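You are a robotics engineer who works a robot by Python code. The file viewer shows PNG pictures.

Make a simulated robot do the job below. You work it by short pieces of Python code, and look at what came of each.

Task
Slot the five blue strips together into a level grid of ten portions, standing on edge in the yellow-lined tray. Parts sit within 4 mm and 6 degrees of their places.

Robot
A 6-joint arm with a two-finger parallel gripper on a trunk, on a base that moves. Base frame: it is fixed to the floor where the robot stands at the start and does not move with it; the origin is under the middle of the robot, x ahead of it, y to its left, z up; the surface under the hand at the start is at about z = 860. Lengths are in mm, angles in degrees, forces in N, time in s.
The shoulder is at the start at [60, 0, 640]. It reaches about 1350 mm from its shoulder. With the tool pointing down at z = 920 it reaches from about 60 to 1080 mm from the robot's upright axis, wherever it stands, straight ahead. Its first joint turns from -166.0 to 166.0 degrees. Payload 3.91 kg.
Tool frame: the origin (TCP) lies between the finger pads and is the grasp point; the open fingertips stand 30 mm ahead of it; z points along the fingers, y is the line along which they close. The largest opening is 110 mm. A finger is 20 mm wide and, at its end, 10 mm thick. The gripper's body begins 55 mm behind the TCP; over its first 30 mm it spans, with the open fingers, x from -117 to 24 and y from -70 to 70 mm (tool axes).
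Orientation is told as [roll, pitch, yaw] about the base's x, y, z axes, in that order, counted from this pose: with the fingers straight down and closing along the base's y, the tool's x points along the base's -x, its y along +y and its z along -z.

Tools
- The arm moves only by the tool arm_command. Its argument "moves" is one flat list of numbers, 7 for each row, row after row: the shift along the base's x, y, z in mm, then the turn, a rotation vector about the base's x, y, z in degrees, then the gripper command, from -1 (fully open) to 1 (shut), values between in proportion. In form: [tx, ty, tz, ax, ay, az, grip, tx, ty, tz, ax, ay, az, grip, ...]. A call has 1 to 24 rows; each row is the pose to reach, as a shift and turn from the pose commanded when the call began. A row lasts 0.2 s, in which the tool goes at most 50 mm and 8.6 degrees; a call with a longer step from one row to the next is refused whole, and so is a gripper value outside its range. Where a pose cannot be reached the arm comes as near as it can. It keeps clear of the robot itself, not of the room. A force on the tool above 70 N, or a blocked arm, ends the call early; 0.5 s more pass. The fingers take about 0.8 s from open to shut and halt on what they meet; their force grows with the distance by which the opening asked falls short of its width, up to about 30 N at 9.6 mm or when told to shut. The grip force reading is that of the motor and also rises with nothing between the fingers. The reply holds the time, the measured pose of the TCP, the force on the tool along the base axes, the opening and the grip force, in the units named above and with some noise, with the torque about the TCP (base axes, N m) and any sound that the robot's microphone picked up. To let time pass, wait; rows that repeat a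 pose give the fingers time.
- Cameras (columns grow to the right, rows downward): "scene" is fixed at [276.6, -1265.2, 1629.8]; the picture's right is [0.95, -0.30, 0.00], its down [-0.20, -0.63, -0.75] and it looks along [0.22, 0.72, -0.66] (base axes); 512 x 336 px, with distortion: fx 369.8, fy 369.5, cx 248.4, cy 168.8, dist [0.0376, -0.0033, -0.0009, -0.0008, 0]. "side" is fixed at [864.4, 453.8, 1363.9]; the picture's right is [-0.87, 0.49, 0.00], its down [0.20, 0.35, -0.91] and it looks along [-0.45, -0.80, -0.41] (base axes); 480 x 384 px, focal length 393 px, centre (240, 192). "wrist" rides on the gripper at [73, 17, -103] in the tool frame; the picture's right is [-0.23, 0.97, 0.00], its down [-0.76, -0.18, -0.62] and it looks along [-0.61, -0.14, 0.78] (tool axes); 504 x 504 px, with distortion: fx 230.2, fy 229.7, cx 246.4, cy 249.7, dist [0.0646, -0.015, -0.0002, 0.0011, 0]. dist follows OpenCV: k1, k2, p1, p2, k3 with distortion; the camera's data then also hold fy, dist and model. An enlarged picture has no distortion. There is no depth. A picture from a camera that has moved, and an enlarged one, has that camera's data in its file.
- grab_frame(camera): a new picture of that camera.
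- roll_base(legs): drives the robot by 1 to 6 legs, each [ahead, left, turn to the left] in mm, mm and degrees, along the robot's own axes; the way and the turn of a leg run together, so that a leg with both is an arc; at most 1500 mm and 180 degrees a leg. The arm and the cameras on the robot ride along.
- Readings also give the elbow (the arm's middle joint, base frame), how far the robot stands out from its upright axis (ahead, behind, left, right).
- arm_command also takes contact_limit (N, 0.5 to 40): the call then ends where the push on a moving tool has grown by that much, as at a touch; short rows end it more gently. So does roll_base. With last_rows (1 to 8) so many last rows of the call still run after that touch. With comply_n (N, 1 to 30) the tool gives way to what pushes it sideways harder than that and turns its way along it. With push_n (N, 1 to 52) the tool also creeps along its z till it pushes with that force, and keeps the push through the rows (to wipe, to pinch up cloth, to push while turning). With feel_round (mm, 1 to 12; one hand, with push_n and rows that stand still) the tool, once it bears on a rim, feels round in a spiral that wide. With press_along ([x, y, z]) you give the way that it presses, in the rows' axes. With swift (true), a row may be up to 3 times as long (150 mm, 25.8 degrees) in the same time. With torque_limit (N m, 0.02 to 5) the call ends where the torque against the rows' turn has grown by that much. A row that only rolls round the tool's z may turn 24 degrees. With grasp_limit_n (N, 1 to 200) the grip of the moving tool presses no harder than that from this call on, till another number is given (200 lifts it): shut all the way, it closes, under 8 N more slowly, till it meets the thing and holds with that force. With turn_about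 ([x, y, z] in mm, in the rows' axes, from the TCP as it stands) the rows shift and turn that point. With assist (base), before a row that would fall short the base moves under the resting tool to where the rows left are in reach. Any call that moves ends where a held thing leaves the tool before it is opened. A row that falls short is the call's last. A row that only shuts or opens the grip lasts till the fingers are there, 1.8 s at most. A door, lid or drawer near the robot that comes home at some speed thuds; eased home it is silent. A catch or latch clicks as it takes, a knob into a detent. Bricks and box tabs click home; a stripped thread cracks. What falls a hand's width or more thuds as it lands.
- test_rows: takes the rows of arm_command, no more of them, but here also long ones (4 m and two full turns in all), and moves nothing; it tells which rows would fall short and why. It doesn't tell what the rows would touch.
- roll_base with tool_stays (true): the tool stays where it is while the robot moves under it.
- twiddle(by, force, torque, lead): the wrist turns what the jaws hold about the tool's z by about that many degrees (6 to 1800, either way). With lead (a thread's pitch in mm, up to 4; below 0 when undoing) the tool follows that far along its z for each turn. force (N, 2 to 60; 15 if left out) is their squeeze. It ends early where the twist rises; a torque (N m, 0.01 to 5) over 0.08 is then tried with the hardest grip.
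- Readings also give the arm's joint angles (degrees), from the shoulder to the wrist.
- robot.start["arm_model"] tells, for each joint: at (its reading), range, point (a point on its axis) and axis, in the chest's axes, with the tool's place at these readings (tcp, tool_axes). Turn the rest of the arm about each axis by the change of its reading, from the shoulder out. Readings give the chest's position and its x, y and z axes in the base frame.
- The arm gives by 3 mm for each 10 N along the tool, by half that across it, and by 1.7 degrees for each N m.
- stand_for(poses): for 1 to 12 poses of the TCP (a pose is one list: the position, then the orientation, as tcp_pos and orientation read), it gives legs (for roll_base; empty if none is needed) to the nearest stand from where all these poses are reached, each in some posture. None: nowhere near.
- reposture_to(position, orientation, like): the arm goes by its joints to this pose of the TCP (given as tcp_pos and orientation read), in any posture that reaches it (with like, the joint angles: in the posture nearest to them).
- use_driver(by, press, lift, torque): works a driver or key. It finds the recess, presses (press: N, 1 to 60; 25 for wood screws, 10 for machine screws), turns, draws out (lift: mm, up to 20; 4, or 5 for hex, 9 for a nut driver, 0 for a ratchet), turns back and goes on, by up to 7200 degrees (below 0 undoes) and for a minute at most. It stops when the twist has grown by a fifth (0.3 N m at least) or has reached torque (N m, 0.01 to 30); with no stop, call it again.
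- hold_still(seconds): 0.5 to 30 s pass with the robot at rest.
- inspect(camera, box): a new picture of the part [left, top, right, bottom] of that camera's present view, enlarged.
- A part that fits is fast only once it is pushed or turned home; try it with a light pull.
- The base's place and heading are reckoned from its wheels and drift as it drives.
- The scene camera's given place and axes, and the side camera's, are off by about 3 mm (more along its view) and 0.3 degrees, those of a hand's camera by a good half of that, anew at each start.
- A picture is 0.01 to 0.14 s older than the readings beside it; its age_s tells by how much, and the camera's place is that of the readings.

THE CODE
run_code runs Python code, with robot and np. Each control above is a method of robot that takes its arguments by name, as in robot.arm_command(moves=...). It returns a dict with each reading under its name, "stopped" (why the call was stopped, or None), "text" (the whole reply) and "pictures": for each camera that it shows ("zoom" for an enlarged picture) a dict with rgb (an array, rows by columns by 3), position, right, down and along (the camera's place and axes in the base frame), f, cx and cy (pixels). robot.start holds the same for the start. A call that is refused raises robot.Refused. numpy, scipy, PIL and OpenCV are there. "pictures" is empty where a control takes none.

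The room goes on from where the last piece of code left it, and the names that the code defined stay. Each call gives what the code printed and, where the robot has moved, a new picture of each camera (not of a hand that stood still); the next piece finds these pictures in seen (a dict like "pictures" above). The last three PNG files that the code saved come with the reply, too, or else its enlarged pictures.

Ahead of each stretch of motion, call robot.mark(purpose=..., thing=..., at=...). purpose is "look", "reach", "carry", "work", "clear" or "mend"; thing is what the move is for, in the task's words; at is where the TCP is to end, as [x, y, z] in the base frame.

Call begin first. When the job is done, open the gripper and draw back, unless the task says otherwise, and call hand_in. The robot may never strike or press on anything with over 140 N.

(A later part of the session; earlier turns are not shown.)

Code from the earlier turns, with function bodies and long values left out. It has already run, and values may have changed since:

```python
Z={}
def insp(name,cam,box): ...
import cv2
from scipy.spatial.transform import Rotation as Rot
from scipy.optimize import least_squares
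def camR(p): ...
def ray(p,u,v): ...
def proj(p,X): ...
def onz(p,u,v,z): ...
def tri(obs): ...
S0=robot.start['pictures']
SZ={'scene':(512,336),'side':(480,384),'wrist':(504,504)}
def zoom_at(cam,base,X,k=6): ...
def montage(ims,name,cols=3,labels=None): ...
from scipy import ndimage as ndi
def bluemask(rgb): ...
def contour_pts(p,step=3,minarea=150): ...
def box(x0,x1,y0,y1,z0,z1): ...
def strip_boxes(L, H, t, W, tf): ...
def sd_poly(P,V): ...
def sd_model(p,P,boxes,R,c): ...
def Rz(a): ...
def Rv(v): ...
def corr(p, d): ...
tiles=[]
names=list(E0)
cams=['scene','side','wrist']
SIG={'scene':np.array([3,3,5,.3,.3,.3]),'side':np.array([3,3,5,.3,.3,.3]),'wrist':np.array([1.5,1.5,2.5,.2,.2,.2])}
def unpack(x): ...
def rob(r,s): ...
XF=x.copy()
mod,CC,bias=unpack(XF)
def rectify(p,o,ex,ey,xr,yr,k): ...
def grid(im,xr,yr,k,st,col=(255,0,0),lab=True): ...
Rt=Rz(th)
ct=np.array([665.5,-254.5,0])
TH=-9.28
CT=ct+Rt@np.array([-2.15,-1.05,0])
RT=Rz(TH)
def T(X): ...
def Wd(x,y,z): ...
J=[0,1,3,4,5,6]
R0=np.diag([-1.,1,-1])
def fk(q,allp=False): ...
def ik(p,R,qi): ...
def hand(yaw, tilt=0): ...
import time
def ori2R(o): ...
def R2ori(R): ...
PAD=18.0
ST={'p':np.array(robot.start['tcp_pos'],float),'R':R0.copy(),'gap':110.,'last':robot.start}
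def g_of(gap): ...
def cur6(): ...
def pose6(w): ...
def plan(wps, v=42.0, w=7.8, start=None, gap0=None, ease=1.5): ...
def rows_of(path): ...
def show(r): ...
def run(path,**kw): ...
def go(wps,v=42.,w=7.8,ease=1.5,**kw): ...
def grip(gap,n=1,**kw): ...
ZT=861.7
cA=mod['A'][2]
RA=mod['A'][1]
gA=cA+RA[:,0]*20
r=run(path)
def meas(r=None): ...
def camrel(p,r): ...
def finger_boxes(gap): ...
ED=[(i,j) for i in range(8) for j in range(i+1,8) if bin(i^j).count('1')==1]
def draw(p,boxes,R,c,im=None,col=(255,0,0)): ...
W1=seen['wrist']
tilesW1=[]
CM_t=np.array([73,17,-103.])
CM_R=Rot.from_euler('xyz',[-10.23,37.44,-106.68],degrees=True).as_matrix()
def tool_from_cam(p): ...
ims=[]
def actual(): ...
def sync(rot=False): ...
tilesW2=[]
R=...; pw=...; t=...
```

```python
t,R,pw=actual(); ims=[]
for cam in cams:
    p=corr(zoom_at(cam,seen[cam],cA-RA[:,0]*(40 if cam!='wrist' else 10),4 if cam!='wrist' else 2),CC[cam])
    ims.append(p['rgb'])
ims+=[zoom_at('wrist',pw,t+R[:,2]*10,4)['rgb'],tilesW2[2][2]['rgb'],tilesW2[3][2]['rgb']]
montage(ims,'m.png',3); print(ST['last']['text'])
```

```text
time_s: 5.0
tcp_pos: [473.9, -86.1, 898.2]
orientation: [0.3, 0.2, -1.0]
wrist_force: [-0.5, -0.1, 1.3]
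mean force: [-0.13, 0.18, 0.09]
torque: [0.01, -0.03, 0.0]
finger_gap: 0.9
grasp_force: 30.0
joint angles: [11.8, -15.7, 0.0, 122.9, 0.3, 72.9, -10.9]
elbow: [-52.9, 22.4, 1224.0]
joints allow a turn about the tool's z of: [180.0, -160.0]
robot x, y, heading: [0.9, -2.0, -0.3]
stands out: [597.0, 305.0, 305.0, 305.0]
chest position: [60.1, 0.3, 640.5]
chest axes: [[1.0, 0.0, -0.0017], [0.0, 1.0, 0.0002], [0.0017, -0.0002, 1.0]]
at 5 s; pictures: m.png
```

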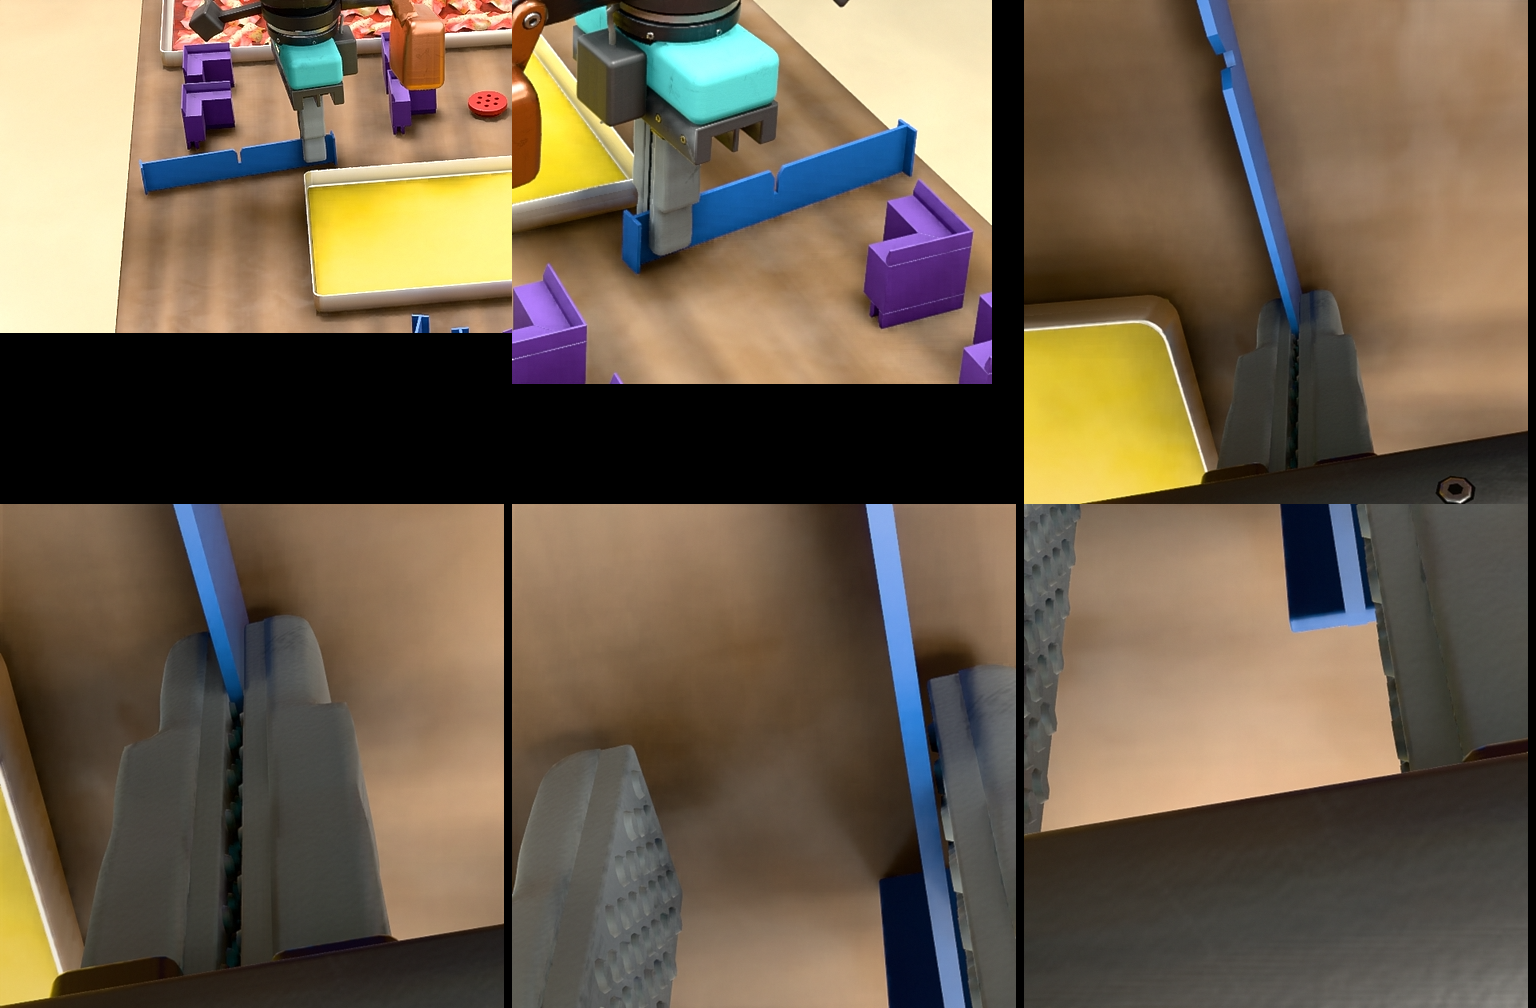

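```python
DIM=dict(H=30.0,t=1.9,W=13.8,tf=1.5)
BS=strip_boxes(180.2,**DIM); BL=strip_boxes(444.6,**DIM)
def take_tiles(R,c,L=180,which=cams):
    out=[]
    for cam in which:
        base=robot.grab_frame(camera=cam)['pictures'][cam]; done=[]; W,H=SZ[cam]; k=6 if cam!='wrist' else 4
        for s in [-L/2+8,L/2-8]+list(np.linspace(-L/2+8,L/2-8,int(L/8))):
            X=c+R[:,0]*s; uv=proj(base,X)[0]
            if (X-base['position'])@base['along']<20: continue
            if any(abs(uv[0]-d[0])<W/k*0.6 and abs(uv[1]-d[1])<H/k*0.6 for d in done): continue
            p=zoom_at(cam,base,X,k)
            if p is None: continue
            done.append(uv); P=contour_pts(p,step=3 if cam!='wrist' else 6)
            if len(P)>15: out.append((cam,p,P))
    return out
def fit_pose(tl,boxes,R,c,free=(0,1,2,3,4,5),gates=((25,8),(10,3),(4,1.2)),others=(),use=None,verbose=True):
    tl=[t for t in tl if use is None or t[0] in use]
    ps=[corr(p,CC[cam]) for cam,p,P in tl]; Ps=[]
    for p,(cam,_,P) in zip(ps,tl):
        for o in others:
            if len(P): P=P[np.abs(sd_model(p,P,*o)-.5)>3.5]
        Ps.append(P)
    free=list(free); sc_=[1 if t[0]!='wrist' else 2.5 for t in tl]
    def mk(x):
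        d=np.zeros(6); d[free]=x; return Rv(d[3:])@R,c+d[:3]
    x=np.zeros(len(free))
    for gate,s in gates:
        sel=[P[np.abs(sd_model(p,P,boxes,*mk(x)))<gate*k] if len(P) else P for p,P,k in zip(ps,Ps,sc_)]
        def res(x): return np.concatenate([rob((sd_model(p,P,boxes,*mk(x))-0.35)/k,s) for p,P,k in zip(ps,sel,sc_) if len(P)]+[x*0.05])
        sol=least_squares(res,x,max_nfev=40); x=sol.x
    R2,c2=mk(x)
    if verbose: print('fit rms %.2f n %d/%d'%(np.sqrt(np.mean(sol.fun**2)),len(sol.fun),sum(map(len,Ps))),'c',c2,'tray',T(c2),'ypr',Rot.from_matrix(R2).as_euler('ZYX',degrees=True))
    return R2,c2
def overlay(tl,objs,name='m.png',mx=6):
    ims=[]
    for cam,p,P in tl[:mx]:
        im=None
        for o in objs: im=draw(corr(p,CC[cam]),*o,im=im)
        ims.append(im)
    montage(ims,name,3)
tlA=take_tiles(RA,cA-RA[:,0]*50); print([t[0] for t in tlA])
Rn,cn=fit_pose(tlA,BS,RA,cA-RA[:,0]*50,use=('scene','side'))
t,R,pw=actual(); print('in hand',R.T@(cn-t),Rot.from_matrix(Rn@(R@R0.T).T).as_rotvec(degrees=True))
Rn,cn=fit_pose(tlA,BS,Rn,cn); print('in hand',R.T@(cn-t),Rot.from_matrix(Rn@(R@R0.T).T).as_rotvec(degrees=True))
HELD=[('A',t,R,tlA)]; IH=(R.T@Rn,R.T@(cn-t))
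overlay(tlA[:1]+tlA[2:],[(BS,Rn,cn)])
montage([t_[2]['rgb'] for t_ in tilesW2][:3],'pre.png',3)
```

```text
['scene', 'side', 'side', 'wrist', 'wrist', 'wrist']
fit rms 0.49 n 707/878 c [402.3  -86.12 876.74] tray [-284.76  124.78  876.74] ypr [-0.9   0.02  0.58]
in hand [72.62 -0.25 22.71] [ 0.43 -0.21  0.11]
fit rms 0.80 n 1223/1467 c [402.8  -85.3  877.15] tray [-284.39  125.67  877.15] ypr [-0.86  0.04 -1.06]
in hand [72.13  0.58 22.31] [-1.22 -0.16  0.15]
at 5 s; pictures: m.png, pre.png
```

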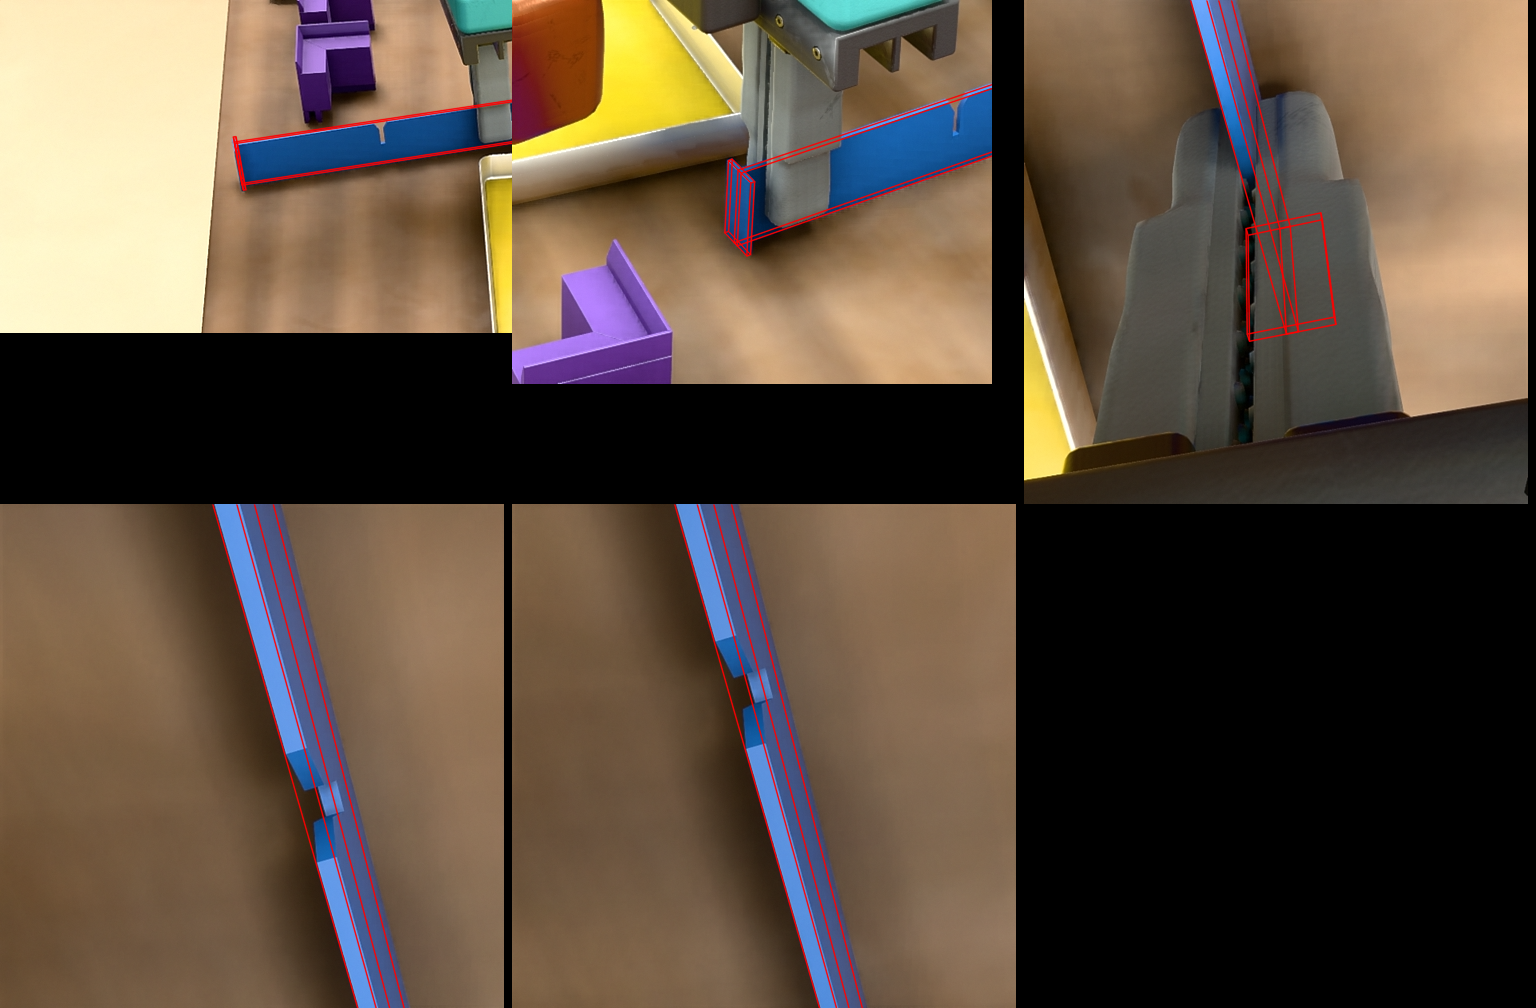

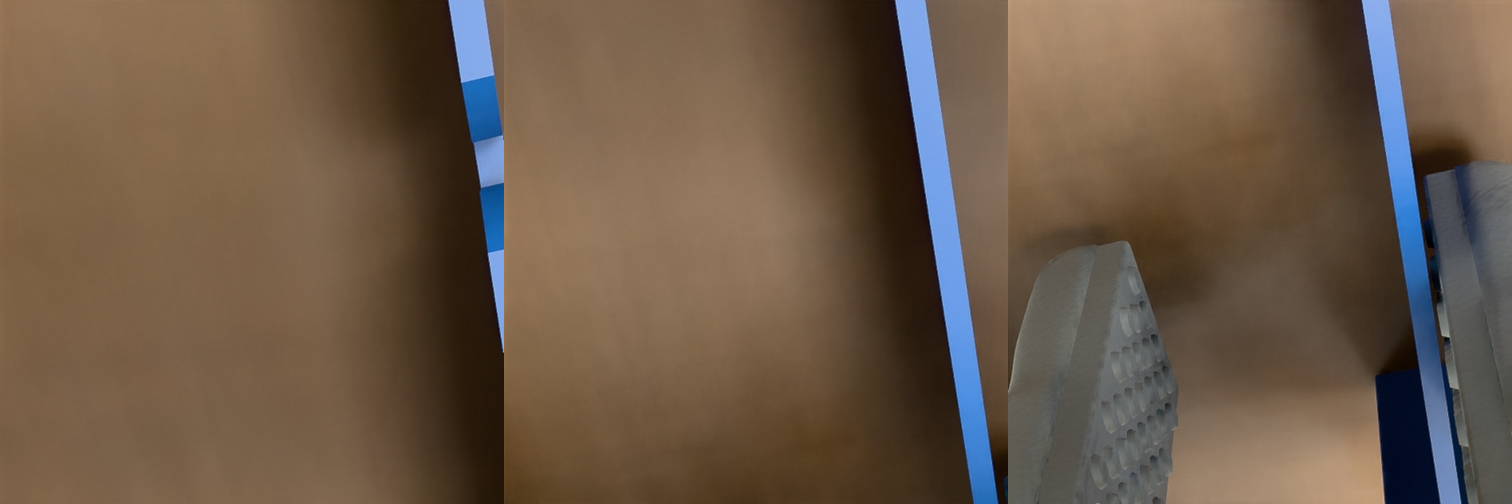

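```python
YS=TH-90
ih=np.array([72.6,0,22.7])
def pinch_for(c,yaw,tilt,ih):
    R=hand(yaw,tilt); return np.array(c)-R@ih+R[:,2]*PAD
sync()
s=cur6(); g=pinch_for(Wd(-45,0,906),YS,0,ih)
robot.mark(purpose='carry',thing='first short blue strip',at=[float(g[0]),float(g[1]),903.])
go([[s[0]+3,s[1]-6,935,-3,0,0],[(s[0]+g[0])/2,(s[1]+g[1])/2,965,-50,0,0],[g[0]-3,g[1]+5,935,YS+3,0,0],[*g,YS,0,0]])
t,R,pw=actual(); print(t,R2ori(R))
Rs,cs=R@IH[0],t+R@ih
tl=take_tiles(Rs,cs); Rn,cn=fit_pose(tl,BS,Rs,cs,use=('scene','side')); print('pred',T(cs),'in hand',R.T@(cn-t))
HELD.append(('A',t,R,tl)); overlay(tl,[(BS,Rn,cn)],mx=3)
```

```text
actual-cmd [ 0.05  0.43 -1.53] [ 0.15  0.22 -0.06]
t 9.2 tcp [605.7, -318.4, 928.3] [-0.3, -0.1, -99.2] | cmd [ 607.09 -319.58  928.7 ] [  0.     0.   -99.28] | F [0.5, 0.0, -1.3] [-0.02, -0.01, 0.0] gap 0.9 29.8 q [30.2, 4.1, 0.0, 100.4, -0.2, 75.5, 69.2] stopped None
{"joints allow a turn about the tool's z of": [100.0, -240.0]}
[ 606.2  -320.72  928.09] [ -0.39  -0.06 -99.23]
fit rms 0.59 n 189/251 c [ 606.39 -276.82  884.12] tray [-52.59 -30.52 884.12] ypr [-99.63   0.41  -0.85]
pred [-45.92  -1.29 905.32] in hand [43.4  -6.55 43.97]
at 9 s; pictures: scene, wrist, side, m.png
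```

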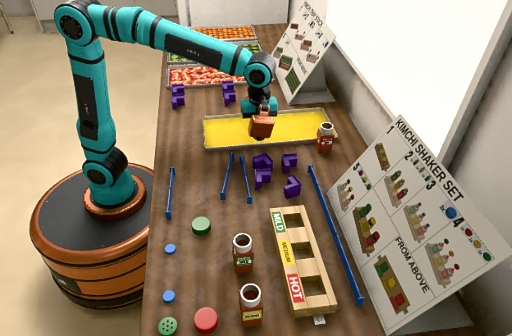

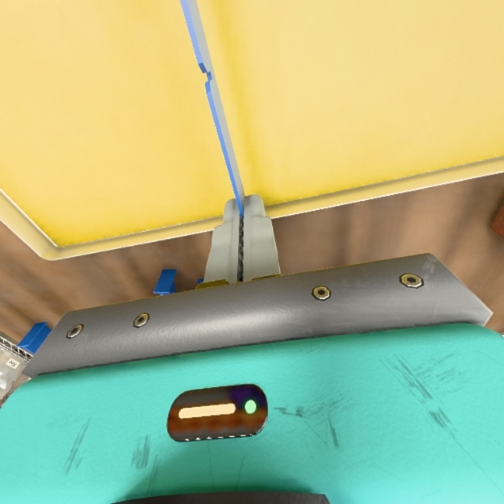

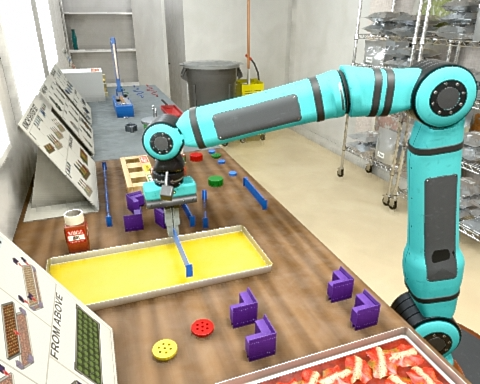

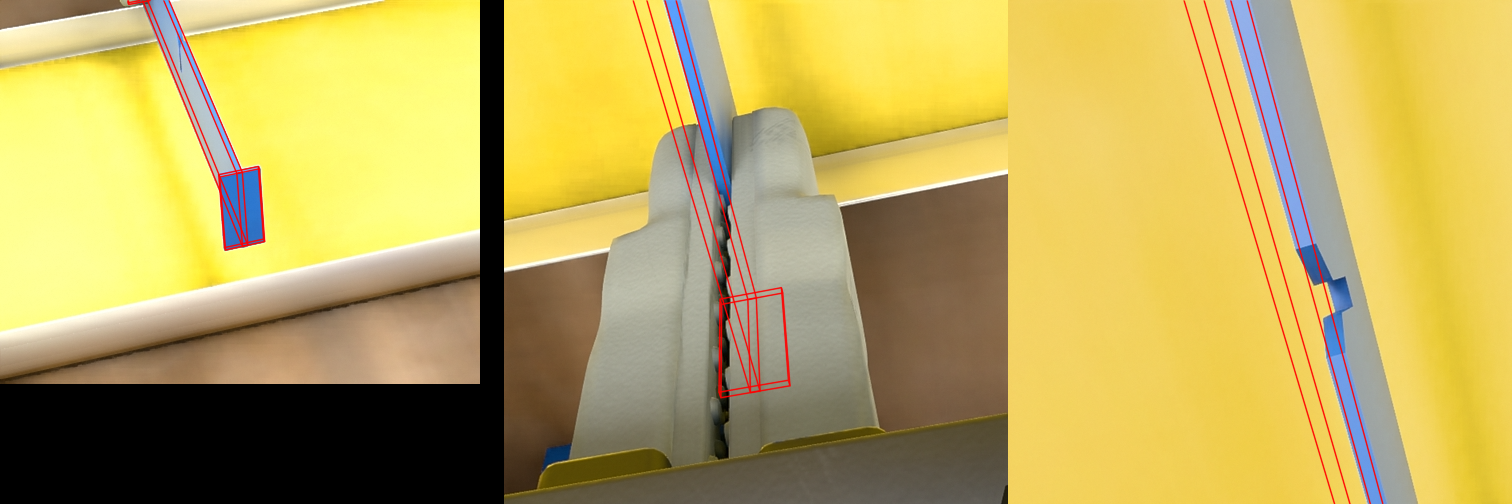

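```python
def edge_pts(p,boxes,R,c,rng,others=(),sp=4,thr=10):
    # points on the model's outline, moved along the normal to the strongest fall of blue minus red
    if 'br' not in p['cache']:
        f=p['rgb'].astype(np.float32); p['cache']['br']=cv2.GaussianBlur((f[...,2]-f[...,0])/(f.sum(2)+120)*400,(0,0),0.9)
    I=p['cache']['br']; H,W=I.shape; Ps=[];Ns=[]
    for b in boxes:
        Xb=b@R.T+c
        if ((Xb-p['position'])@p['along']).min()<5: continue
        V=proj(p,Xb); V=V[cv2.convexHull(V.astype(np.float32),returnPoints=False)[:,0]]; m=V.mean(0)
        for a,b2 in zip(V,np.roll(V,-1,0)):
            l=np.linalg.norm(b2-a)
            if l<5 or l>3e4: continue
            e=(b2-a)/l; n=np.array([e[1],-e[0]]); n*=np.sign((a-m)@n)
            s=np.arange(2,l-2+1e-6,sp if l>60 else 2); Ps.append(a+s[:,None]*e); Ns.append(np.tile(n,(len(s),1)))
    if not Ps: return np.zeros((0,2))
    P=np.vstack(Ps); N=np.vstack(Ns); k=(P[:,0]>rng+2)&(P[:,0]<W-rng-2)&(P[:,1]>rng+2)&(P[:,1]<H-rng-2); P,N=P[k],N[k]
    if not len(P): return P
    k=sd_vis(p,P,boxes,R,c)>-0.05
    for o in others: k&=sd_vis(p,P,*o)>2
    P,N=P[k],N[k]
    if not len(P): return P
    d=np.arange(-rng,rng+.01,.25); Q=P[:,None]+d[None,:,None]*N[:,None]
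    smp=lambda Q: ndi.map_coordinates(I,[Q[...,1]-.5,Q[...,0]-.5],order=1,mode='nearest')
    G=smp(Q-N[:,None])-smp(Q+N[:,None]); j=G.argmax(1); i=np.arange(len(P)); Qb=Q[i,j]
    ok=(G[i,j]>2*thr)&(j>0)&(j<len(d)-1)&(smp(Qb-2*N)>-18)
    return Qb[ok]
def sd_vis(p,P,boxes,R,c):
    o=[sd_poly(P,proj(p,b@R.T+c)) for b in boxes if ((b@R.T+c-p['position'])@p['along']).min()>5]
    return np.min(o,0) if o else np.full(len(P),1e3)
def take_tiles(R,c,L=180,which=cams):
    out=[]
    for cam in which:
        base=robot.grab_frame(camera=cam)['pictures'][cam]; done=[]; W,H=SZ[cam]; k=6 if cam!='wrist' else 3
        for s in list(np.linspace(-L/2+8,L/2-8,int(L/8))):
            X=c+R[:,0]*s; uv=proj(base,X)[0]
            if (X-base['position'])@base['along']<20: continue
            if np.linalg.norm(np.cross(X-base['position'],base['along']))>1.5*((X-base['position'])@base['along']): continue
            if any(abs(uv[0]-d[0])<W/k*0.4 and abs(uv[1]-d[1])<H/k*0.4 for d in done): continue
            p=zoom_at(cam,base,X,k)
            if p is None: continue
            done.append(uv); p['cache']={}; out.append((cam,p,None))
    return out
def fit_edges(tl,boxes,R,c,sig=(3,3,3,2,2,2),others=(),use=None,rngs=(10,5,3),verbose=True):
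    tl=[t for t in tl if use is None or t[0] in use]
    for t_ in tl: t_[1].setdefault('cache',{})
    ps=[corr(p,CC[cam]) for cam,p,P in tl]; sig=np.array(sig,float)
    ks=[max(1,p['f']/max(60,(c-p['position'])@p['along'])/2.5) for p in ps]
    mk=lambda x:(Rv(x[3:]*sig[3:])@R,c+x[:3]*sig[:3]); x=np.zeros(6)
    for rg in rngs:
        sel=[edge_pts(p,boxes,*mk(x),rg*k,others,sp=4*k) for p,k in zip(ps,ks)]
        def res(x): return np.concatenate([rob(sd_vis(p,P,boxes,*mk(x))/k,rg/4)/2 for p,P,k in zip(ps,sel,ks) if len(P)]+[x])
        sol=least_squares(res,x,max_nfev=30); x=sol.x
    R2,c2=mk(x)
    if verbose:
        n={}
        for t_,P in zip(tl,sel): n[t_[0]]=n.get(t_[0],0)+len(P)
        print('rms %.2f'%(2*np.sqrt(np.mean(sol.fun**2))),n,'c',c2,'tray',T(c2),'ypr',Rot.from_matrix(R2).as_euler('ZYX',degrees=True))
    return R2,c2
Rn,cn=fit_edges(tl,BS,Rs,cs,sig=(2,2,1,1,1,1),use=('side',))
fit_edges(tl,BS,Rs,cs,sig=(2,.1,.1,.1,.1,1),use=('wrist',))
def rimview(pts,cam='wrist',z=881.7,k=8):
    base=robot.grab_frame(camera=cam)['pictures'][cam]; ims=[]
    for l in pts:
        p=zoom_at(cam,base,Wd(l[0],l[1],z),4 if cam=='wrist' else 6)
        if p is None: continue
        xr=(l[0]-22,l[0]+22); yr=(l[1]-22,l[1]+22)
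        ims.append(grid(rectify(corr(p,CC[cam]),CT+[0,0,z],RT[:,0],RT[:,1],xr,yr,k),xr,yr,k,5))
    return ims
montage(rimview([(-220,-90),(-80,-94),(0,-94),(100,-94)])+rimview([(-80,-94)],z=865.2)+[draw(corr(tl[0][1],CC['side']),BS,Rs,cs)],'m.png',3)
```

```text
rms 0.40 {'side': 140} c [ 617.17 -250.17  905.61] tray [-46.24  -2.47 905.61] ypr [-99.22  -0.44  -0.61]
rms 0.53 {'wrist': 104} c [ 618.52 -249.05  905.32] tray [-45.09  -1.16 905.32] ypr [-99.19  -0.24  -1.59]
at 9 s; pictures: m.png
```

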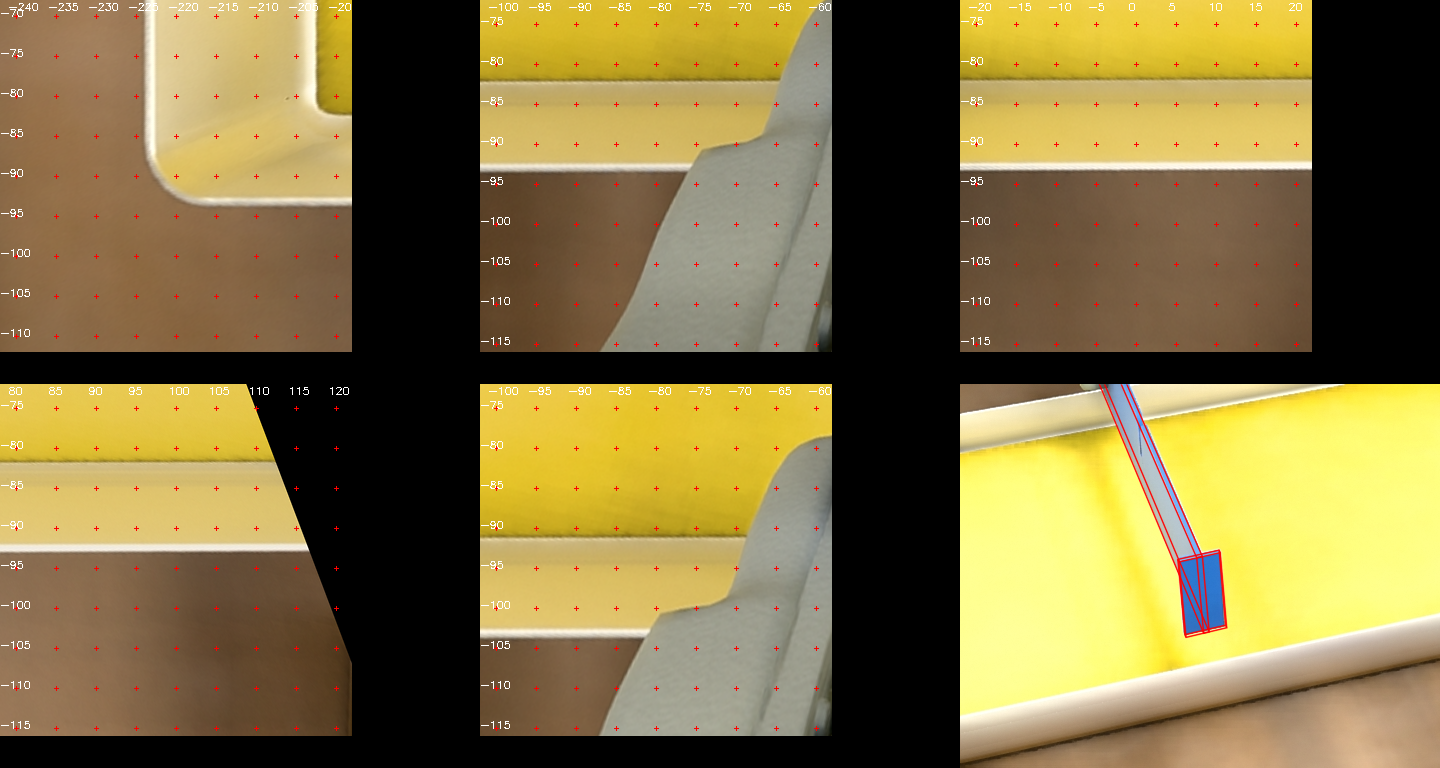

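```python
RIM=[]
def addrim(cam,p,o,Rf,z,lst,cc=None):
    q=corr(p,CC[cam])
    for ax,x,y in lst:
        uv=proj(q,o+Rf@np.array([x,y,0])+[0,0,z])[0]; RIM.append((cam,p,uv,ax,np.sign((x,y)[ax])))
for key,l in {'scene_tc0':[(0,-228.3,-80),(1,-210,-95.0)],'scene_tc1':[(0,-228.5,80),(1,-210,93.5)],'scene_tc2':[(0,224.3,-80),(1,214,-93.8)],'scene_tc3':[(0,224.3,80),(1,208,94.3)],
 'side_tc0':[(0,-228.4,-80),(1,-210,-96.6)],'side_tc1':[(0,-228.3,75),(1,-210,92.0)],'side_tc2':[(0,223.7,-80),(1,208,-95.0)],
 'wrist_tc0':[(0,-228.3,-80),(1,-210,-95.3)],'wrist_tc1':[(0,-228.3,75),(1,-210,92.8)]}.items(): addrim(key.split('_')[0],Z[key],ct,Rt,881,l)
addrim('wrist',tilesW1[0][2],CT,RT,881.7,[(0,-225.6,80),(1,-210,95.3),(0,-225.6,0)])
W4=[t_[1] for t_ in tl if t_[0]=='wrist'][0]
addrim('wrist',W4,CT,RT,881.7,[(0,-223.3,-78),(1,-208,-93.1),(1,-90,-92.9),(1,0,-92.7),(1,100,-92.5)])
OBS=[]  # (object key, cam, picture, points, hand pose or None)
def addobs(key,tl_,boxes,R,c,hp=None,others=(),rg=4):
    for cam,p,_ in tl_:
        p.setdefault('cache',{}); q=corr(p,CC[cam]); k=max(1,p['f']/max(60,(c-q['position'])@q['along'])/2.5)
        P=edge_pts(q,boxes,R,c,rg*k,others,sp=8*k)
        if len(P)>5: OBS.append((key,cam,p,P,hp,k))
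for nm,cam,p,_ in tiles+tilesW1: addobs(nm,[(cam,p,None)],*mod[nm])
for _,t_,R_,tl_ in HELD: addobs('hA',tl_,BS,R_@R0.T,t_+R_@np.array([72.4,.4,22.5]),(t_,R_))
PAR={nm:XF[3*i:3*i+3].copy() for i,nm in enumerate(names)}
PAR.update(hA=np.array([72.4,0,22.5,0,0,0.]),dim=np.array([180.2,444.6,30,2,14,1.5]),zt=np.array([861.]),tray=np.array([CT[0],CT[1],TH,226.1,94.3,881.]),bias=np.zeros(3))
for c in cams: PAR[c]=CC[c].copy()
HR={'hA':R0.T}
vkey=lambda p:'v'+str(np.round(p['position'],1))
def bundle():
    for o in OBS+[(None,)+r_ for r_ in RIM]:
        if o[1]=='wrist': PAR.setdefault(vkey(o[2]),np.zeros(6))
    keys=list(PAR); idx=np.cumsum([0]+[len(PAR[k]) for k in keys]); un=lambda x:{k:x[idx[i]:idx[i+1]] for i,k in enumerate(keys)}
    def cp(P,cam,p): return corr(p,P[cam]+(P[vkey(p)] if cam=='wrist' else 0))
    blocks=[]
    for key,cam,p,pts,hp,k in OBS:
        def f(P,key=key,cam=cam,p=p,pts=pts,hp=hp,k=k):
            d=P['dim']; b=strip_boxes(d[1] if 'L' in key else d[0],*d[2:]); a=P[key]
            if hp is not None: R,c=hp[1]@Rv(a[3:])@HR[key],hp[0]+hp[1]@a[:3]
            else: R,c=Rz(a[2]),np.r_[a[:2],(P['zl'][0] if key[0]=='t' else P['zt'][0])+d[2]/2]
            return rob((sd_vis(cp(P,cam,p),pts,b,R,c)-P['bias'][cams.index(cam)])/k,0.7)/2
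        blocks.append((f,{key,cam,'dim','zt','zl','bias',vkey(p)}))
    for cam,p,uv,ax,sg_ in RIM:
        def f(P,cam=cam,p=p,uv=uv,ax=ax,sg_=sg_):
            a=P['tray']; l=Rz(a[2]).T@(onz(cp(P,cam,p),*uv,a[5])-[a[0],a[1],0]); return np.array([(l[ax]-sg_*a[3+ax])/0.25])
        blocks.append((f,{cam,'tray',vkey(p)}))
    for k in keys:
        if k in cams: blocks.append((lambda P,k=k:P[k]/SIG[k],{k}))
        if k[0]=='v': blocks.append((lambda P,k=k:P[k]/np.array([.3,.3,.3,.04,.04,.04]),{k}))
        if k[0]=='h': blocks.append((lambda P,k=k:P[k][[1,3,5]]/np.array([.4,.3,.2]),{k}))
    blocks.append((lambda P:P['bias']/0.3,{'bias'}))
    x=np.concatenate([PAR[k] for k in keys])
    res=lambda x:np.concatenate([f(un(x)) for f,_ in blocks])
    def jac(x):
        out=[]
        for f,dep in blocks:
            r0=f(un(x)); Jm=np.zeros((len(r0),len(x)))
            for i,k in enumerate(keys):
                if k in dep:
                    for j in range(idx[i],idx[i+1]):
                        y=x.copy(); y[j]+=1e-4; Jm[:,j]=(f(un(y))-r0)/1e-4
            out.append(Jm)
        return np.vstack(out)
    sol=least_squares(res,x,jac=jac,max_nfev=15); sdv=un(np.sqrt(np.diag(np.linalg.inv(sol.jac.T@sol.jac+1e-6*np.eye(len(x))))))
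    for k,v in un(sol.x).items(): PAR[k]=v.copy(); print(k,v,'+-',sdv[k])
    print('rms',2*np.sqrt(np.mean(sol.fun**2)))
t0=time.time(); bundle(); print(time.time()-t0)
```

```text
A [456.33 -87.23  -1.08] +- [0.35 0.27 0.1 ]
B [ 288.04 -477.32   77.87] +- [0.42 0.48 0.1 ]
C [ 463.56 -455.6    66.12] +- [0.32 0.31 0.09]
D [ 510.95 -486.9    80.48] +- [0.35 0.35 0.09]
L [ 674.66 -721.46   79.42] +- [0.71 0.66 0.08]
hA [71.34  0.35 23.42  0.1  -0.24  0.08] +- [0.36 0.24 1.55 0.21 0.12 0.11]
dim [180.69 445.02  29.8    2.26  13.48   1.89] +- [0.27 0.64 0.15 0.1  0.13 0.14]
zt [861.29] +- [1.55]
tray [ 664.14 -255.35   -9.43  226.     94.15  880.91] +- [0.33 0.35 0.08 0.3  0.14 1.54]
bias [0.05 0.02 0.2 ] +- [0.12 0.14 0.19]
scene [-0.27  0.53 -2.41 -0.11  0.07 -0.02] +- [1.43 1.32 1.73 0.03 0.06 0.06]
side [-2.6   1.16  3.56  0.11  0.14 -0.08] +- [1.15 1.43 1.28 0.03 0.07 0.04]
wrist [ 0.03  0.51 -0.08 -0.22  0.12  0.08] +- [0.35 0.99 1.22 0.07 0.08 0.07]
v[ 442.3 -281.4 1272.6] [ 0.09  0.02  0.17 -0.01  0.03 -0.02] +- [0.26 0.27 0.27 0.04 0.04 0.03]
v[ 402.6  -70.3 1061.4] [-0.05 -0.11  0.03  0.01 -0.   -0.  ] +- [0.22 0.25 0.29 0.04 0.04 0.04]
v[ 402.7  -69.2 1002.5] [ 0.1  -0.02 -0.01  0.    0.    0.  ] +- [0.21 0.29 0.3  0.04 0.04 0.04]
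v[ 635.4 -251.4 1030.9] [-0.13  0.12 -0.2  -0.   -0.02  0.02] +- [0.21 0.26 0.27 0.04 0.04 0.04]
rms 0.39146782975772043
4.15822696685791
at 9 s; pictures: none, as the robot has not moved
```

```python
def adopt():
    global CT,TH,RT,ZT,BS,BL,YS
    for c in cams: CC[c]=PAR[c].copy()
    a=PAR['tray']; CT=np.array([a[0],a[1],0]); TH=a[2]; RT=Rz(TH); ZT=PAR['zt'][0]; YS=TH-90
    d=PAR['dim']; BS=strip_boxes(d[0],*d[2:]); BL=strip_boxes(d[1],*d[2:])
    for nm in names: mod[nm]=(BL if nm=='L' else BS,Rz(PAR[nm][2]),np.r_[PAR[nm][:2],ZT+d[2]/2])
adopt(); ih=PAR['hA'][:3].copy()
def descend(g,yaw,tilt,gap=0,step=5.,fine=3.,lat=0.3,roll=0):
    s=np.r_[cur6(),ST['gap']]; e=np.r_[g,yaw,tilt,roll,gap]; D=s[2]-e[2]
    n=max(1,int(np.ceil((D-fine)/step))); ds=np.r_[np.linspace(0,D-fine,n+1)[1:],np.linspace(D-fine,D,int(np.ceil(fine/1.2))+1)[1:]] if D>fine+1 else np.linspace(0,D,max(1,int(np.ceil(D/1.2)))+1)[1:]
    out=[]
    for d in ds:
        a=s+(e-s)*min(1,d/D/lat); a[2]=s[2]-d; out.append(a)
    return np.array(out)
sync()
g=pinch_for(Wd(-45,0,880),YS,0,ih); g[2]=902.1-PAD
r=run(descend(g,YS,0),contact_limit=4)
t,R,pw=actual(); Rs,cs=R@R0.T,t+R@ih; print(t,R2ori(R),T(cs))
tl=take_tiles(Rs,cs); Rn,cn=fit_edges(tl,BS,Rs,cs,sig=(2,2,1,1,1,1)); overlay(tl,[(BS,Rn,cn)])
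```

```text
actual-cmd [-0.89 -1.14 -0.61] [0.01 0.4  0.05]
t 11.1 tcp [606.9, -315.0, 903.9] [-0.3, -0.1, -99.2] | cmd [ 607.71 -318.29  902.1 ] [  0.     0.   -99.43] | F [-0.1, 0.7, 0.7] [0.05, -0.03, -0.01] gap 0.9 29.8 q [29.9, 4.5, 0.0, 102.6, -0.1, 73.0, 69.4] stopped None
{"joints allow a turn about the tool's z of": [100.0, -240.0]}
[ 607.63 -316.87  905.12] [ -0.34   0.14 -99.24] [-45.69   1.45 881.88]
rms 0.43 {'scene': 13, 'side': 181, 'wrist': 146} c [ 619.32 -246.58  882.12] tray [-45.64   1.31 882.12] ypr [-99.03  -1.12  -0.52]
at 11 s; pictures: scene, wrist, side, m.png
```

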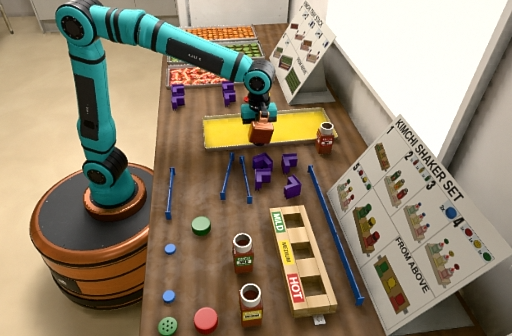

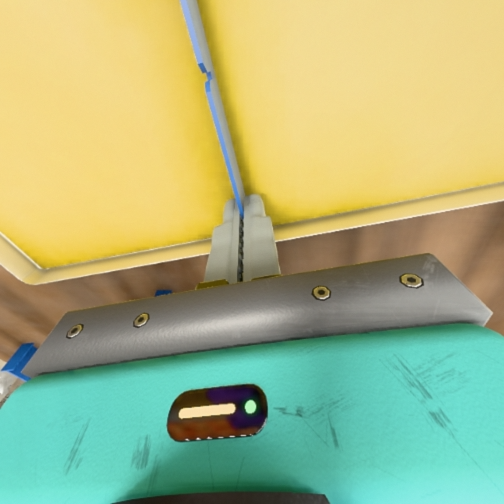

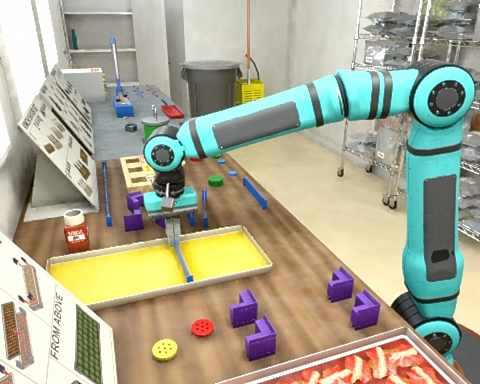

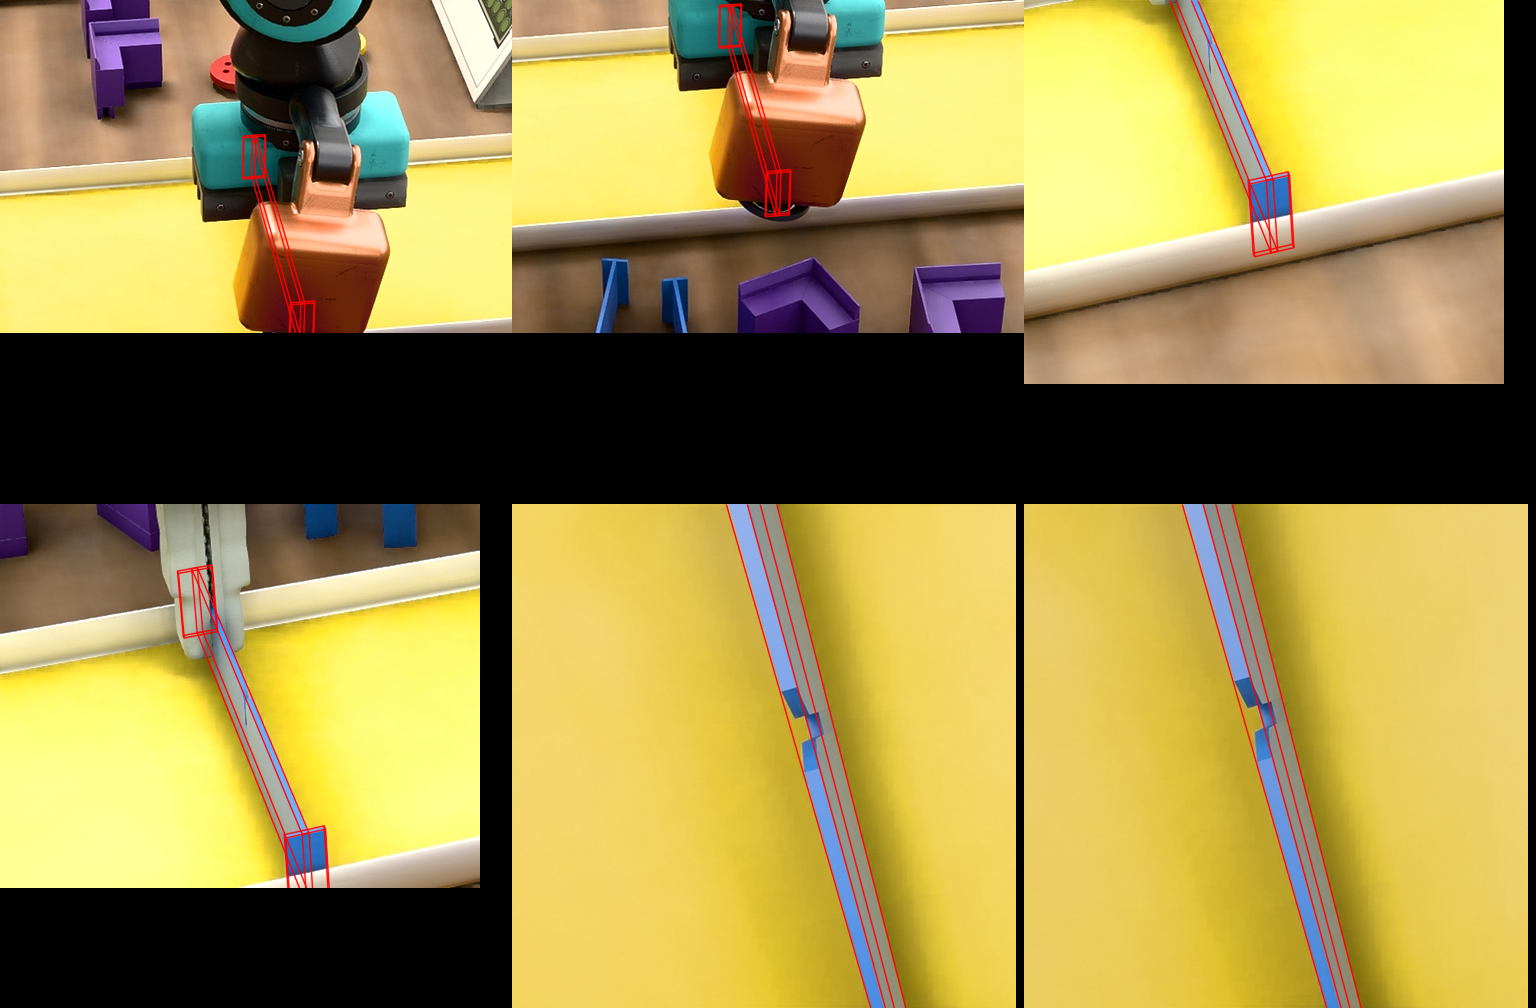

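```python
sync(); r=run(descend(g,YS,0,lat=0.6),contact_limit=4)
t,R,pw=actual(); Rs,cs=R@R0.T,t+R@ih; print(t,R2ori(R),T(cs))
tl=take_tiles(Rs,cs,which=('side','wrist')); Rn,cn=fit_edges(tl,BS,Rs,cs,sig=(2,2,1,1,1,1)); overlay(tl,[(BS,Rn,cn)],mx=3)
```

```text
actual-cmd [-0.08  1.42  3.02] [0.2  0.32 0.19]
t 12.2 tcp [607.4, -316.1, 903.6] [-0.3, 0.3, -99.2] | cmd [ 607.71 -318.29  902.1 ] [  0.     0.   -99.43] | F [0.1, 0.3, 2.1] [0.17, -0.06, 0.02] gap 0.9 30.0 q [30.1, 4.6, 0.0, 102.5, 0.1, 73.0, 69.2] stopped stopped in row 3: the force on the tool changed by as much as was asked; the commanded pose now lies on the row's line, as far along as the tool got
{"joints allow a turn about the tool's z of": [100.0, -240.0], 'stopped in row 3': "the force on the tool changed by as much as was asked; the commanded pose now lies on the row's line, as far along as the tool got"}
time_s: 12.2
tcp_pos: [607.4, -316.1, 903.6]
orientation: [-0.3, 0.3, -99.2]
wrist_force: [0.1, 0.3, 2.1]
torque: [0.17, -0.06, 0.02]
finger_gap: 0.9
grasp_force: 30.0
joint angles: [30.1, 4.6, 0.0, 102.5, 0.1, 73.0, 69.2]
elbow: [140.8, -47.7, 1228.1]
joints allow a turn about the tool's z of: [100.0, -240.0]
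robot x, y, heading: [0.9, -2.0, -0.3]
stands out: [673.0, 305.0, 305.0, 442.0]
chest position: [60.9, -0.3, 640.4]
chest axes: [[1.0, 0.0, -0.003], [0.0, 1.0, 0.0012], [0.003, -0.0012, 1.0]]
stopped in row 3: the force on the tool changed by as much as was asked; the commanded pose now lies on the row's line, as far along as the tool got
[ 608.57 -317.18  903.08] [ -0.35   0.25 -99.23] [-44.73   1.34 879.98]
rms 0.76 {'side': 169, 'wrist': 149} c [ 620.06 -245.48  881.5 ] tray [-45.1    2.51 881.5 ] ypr [-98.79   0.09  -2.04]
at 12 s; pictures: scene, wrist, side, m.png
```

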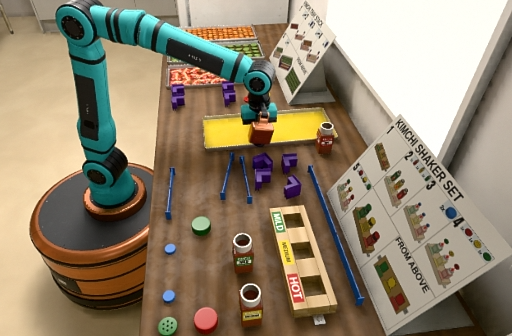

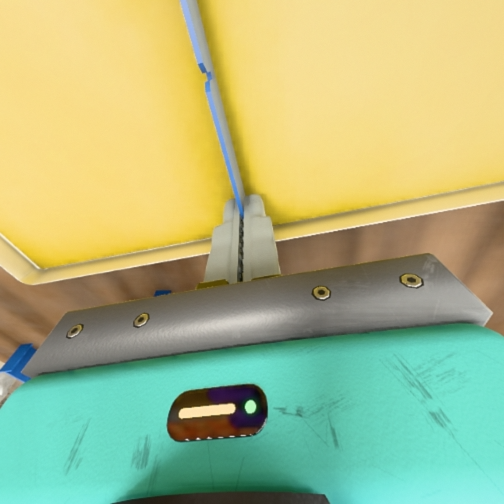

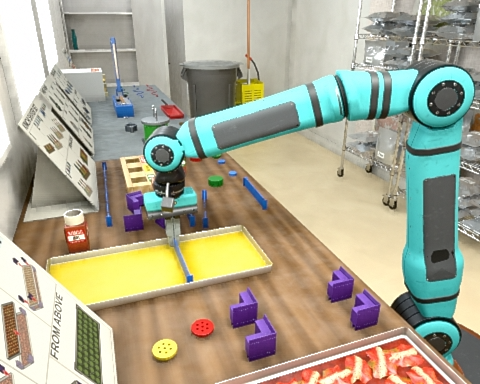

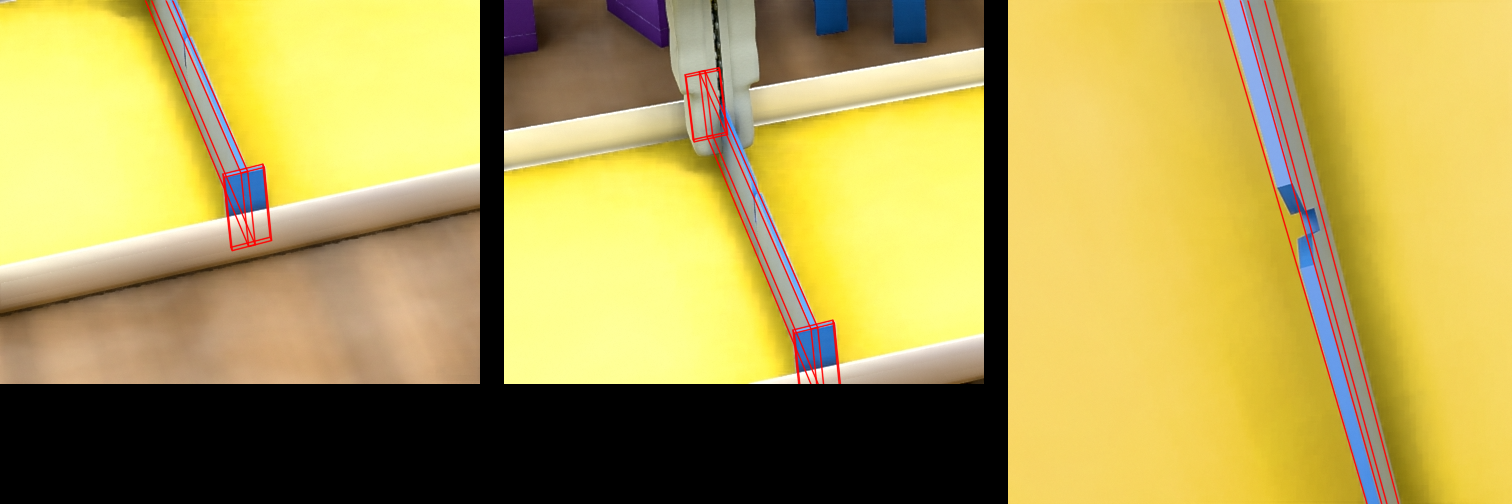

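```python
w2=corr(Z['wr_2'],CC['wrist']); _,RD,cD=mod['D']
for uv in((408,356),(305,362),(222,357),(364,397)): print('purple rel D',RD.T@(onz(w2,*uv,861.3)-cD))
sync(); s=cur6(); gD=cD+RD[:,0]*25; yD=PAR['D'][2]-180
robot.mark(purpose='clear',thing='first short blue strip',at=[float(s[0]),float(s[1]),950.])
grip(20)
robot.mark(purpose='reach',thing='second short blue strip',at=[float(gD[0]),float(gD[1]),900.])
go([[s[0],s[1],920,YS,0,20],[(s[0]+gD[0])/2,(s[1]+gD[1])/2,955,YS,0,20],[gD[0],gD[1],930,yD,0,20]],v=35)
t,R,pw=actual(); print(t,R2ori(R))
tlD=take_tiles(RD,cD); Rn,cn=fit_edges(tlD,BS,RD,cD,sig=(3,3,.1,.1,.1,2)); print(cD)
tl=take_tiles(Rs,cs,which=('scene','side')); R1,c1=fit_edges(tl,BS,Rz(YS),cs,sig=(2,2,2,.1,.1,1))
montage([draw(corr(p,CC[cam]),BS,R1,c1) for cam,p,_ in tl]+[draw(corr(p,CC[cam]),BS,Rn,cn) for cam,p,_ in tlD if cam=='wrist'][:2],'m.png',3)
```

```text
purple rel D [ 61.38 -29.77 -14.89]
purple rel D [  4.75 -29.33 -14.89]
purple rel D [-39.09 -23.77 -14.89]
purple rel D [ 31.09 -50.62 -14.89]
actual-cmd [ 1.17 -1.08 -0.52] [0.31 0.3  0.2 ]
t 12.8 tcp [607.2, -315.9, 902.0] [0.1, 0.2, -99.3] | cmd [ 608.57 -317.18  903.08] [  0.     0.   -99.43] | F [-0.4, 0.5, -0.4] [0.05, -0.02, 0.01] gap 19.6 0.0 q [30.2, 4.4, 0.0, 102.7, 0.3, 72.6, 69.1] stopped None
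{'mean force': [0.0, -0.11, 0.34], "joints allow a turn about the tool's z of": [100.0, -240.0]}
t 15.0 tcp [513.8, -462.7, 948.1] [0.2, 0.2, -99.3] | cmd [ 515.09 -462.25  948.  ] [  0.     0.   -99.52] | F [-0.4, -0.6, 0.0] [0.0, -0.01, 0.01] gap 19.6 0.1 q [45.7, 5.2, 0.0, 97.0, 0.3, 77.6, 53.5] stopped None
{"joints allow a turn about the tool's z of": [110.0, -220.0]}
[ 514.25 -463.53  948.31] [  0.11   0.36 -99.21]
rms 0.48 {'scene': 244, 'side': 133, 'wrist': 423} c [ 511.25 -486.89  876.2 ] tray [-112.87 -253.47  876.2 ] ypr [80.38 -0.04 -0.02]
[ 510.95 -486.9   876.19]
rms 0.34 {'scene': 6, 'side': 245} c [ 619.16 -246.1   881.17] tray [-45.88   1.75 881.17] ypr [-99.35  -0.01   0.  ]
at 15 s; pictures: scene, wrist, side, m.png
```

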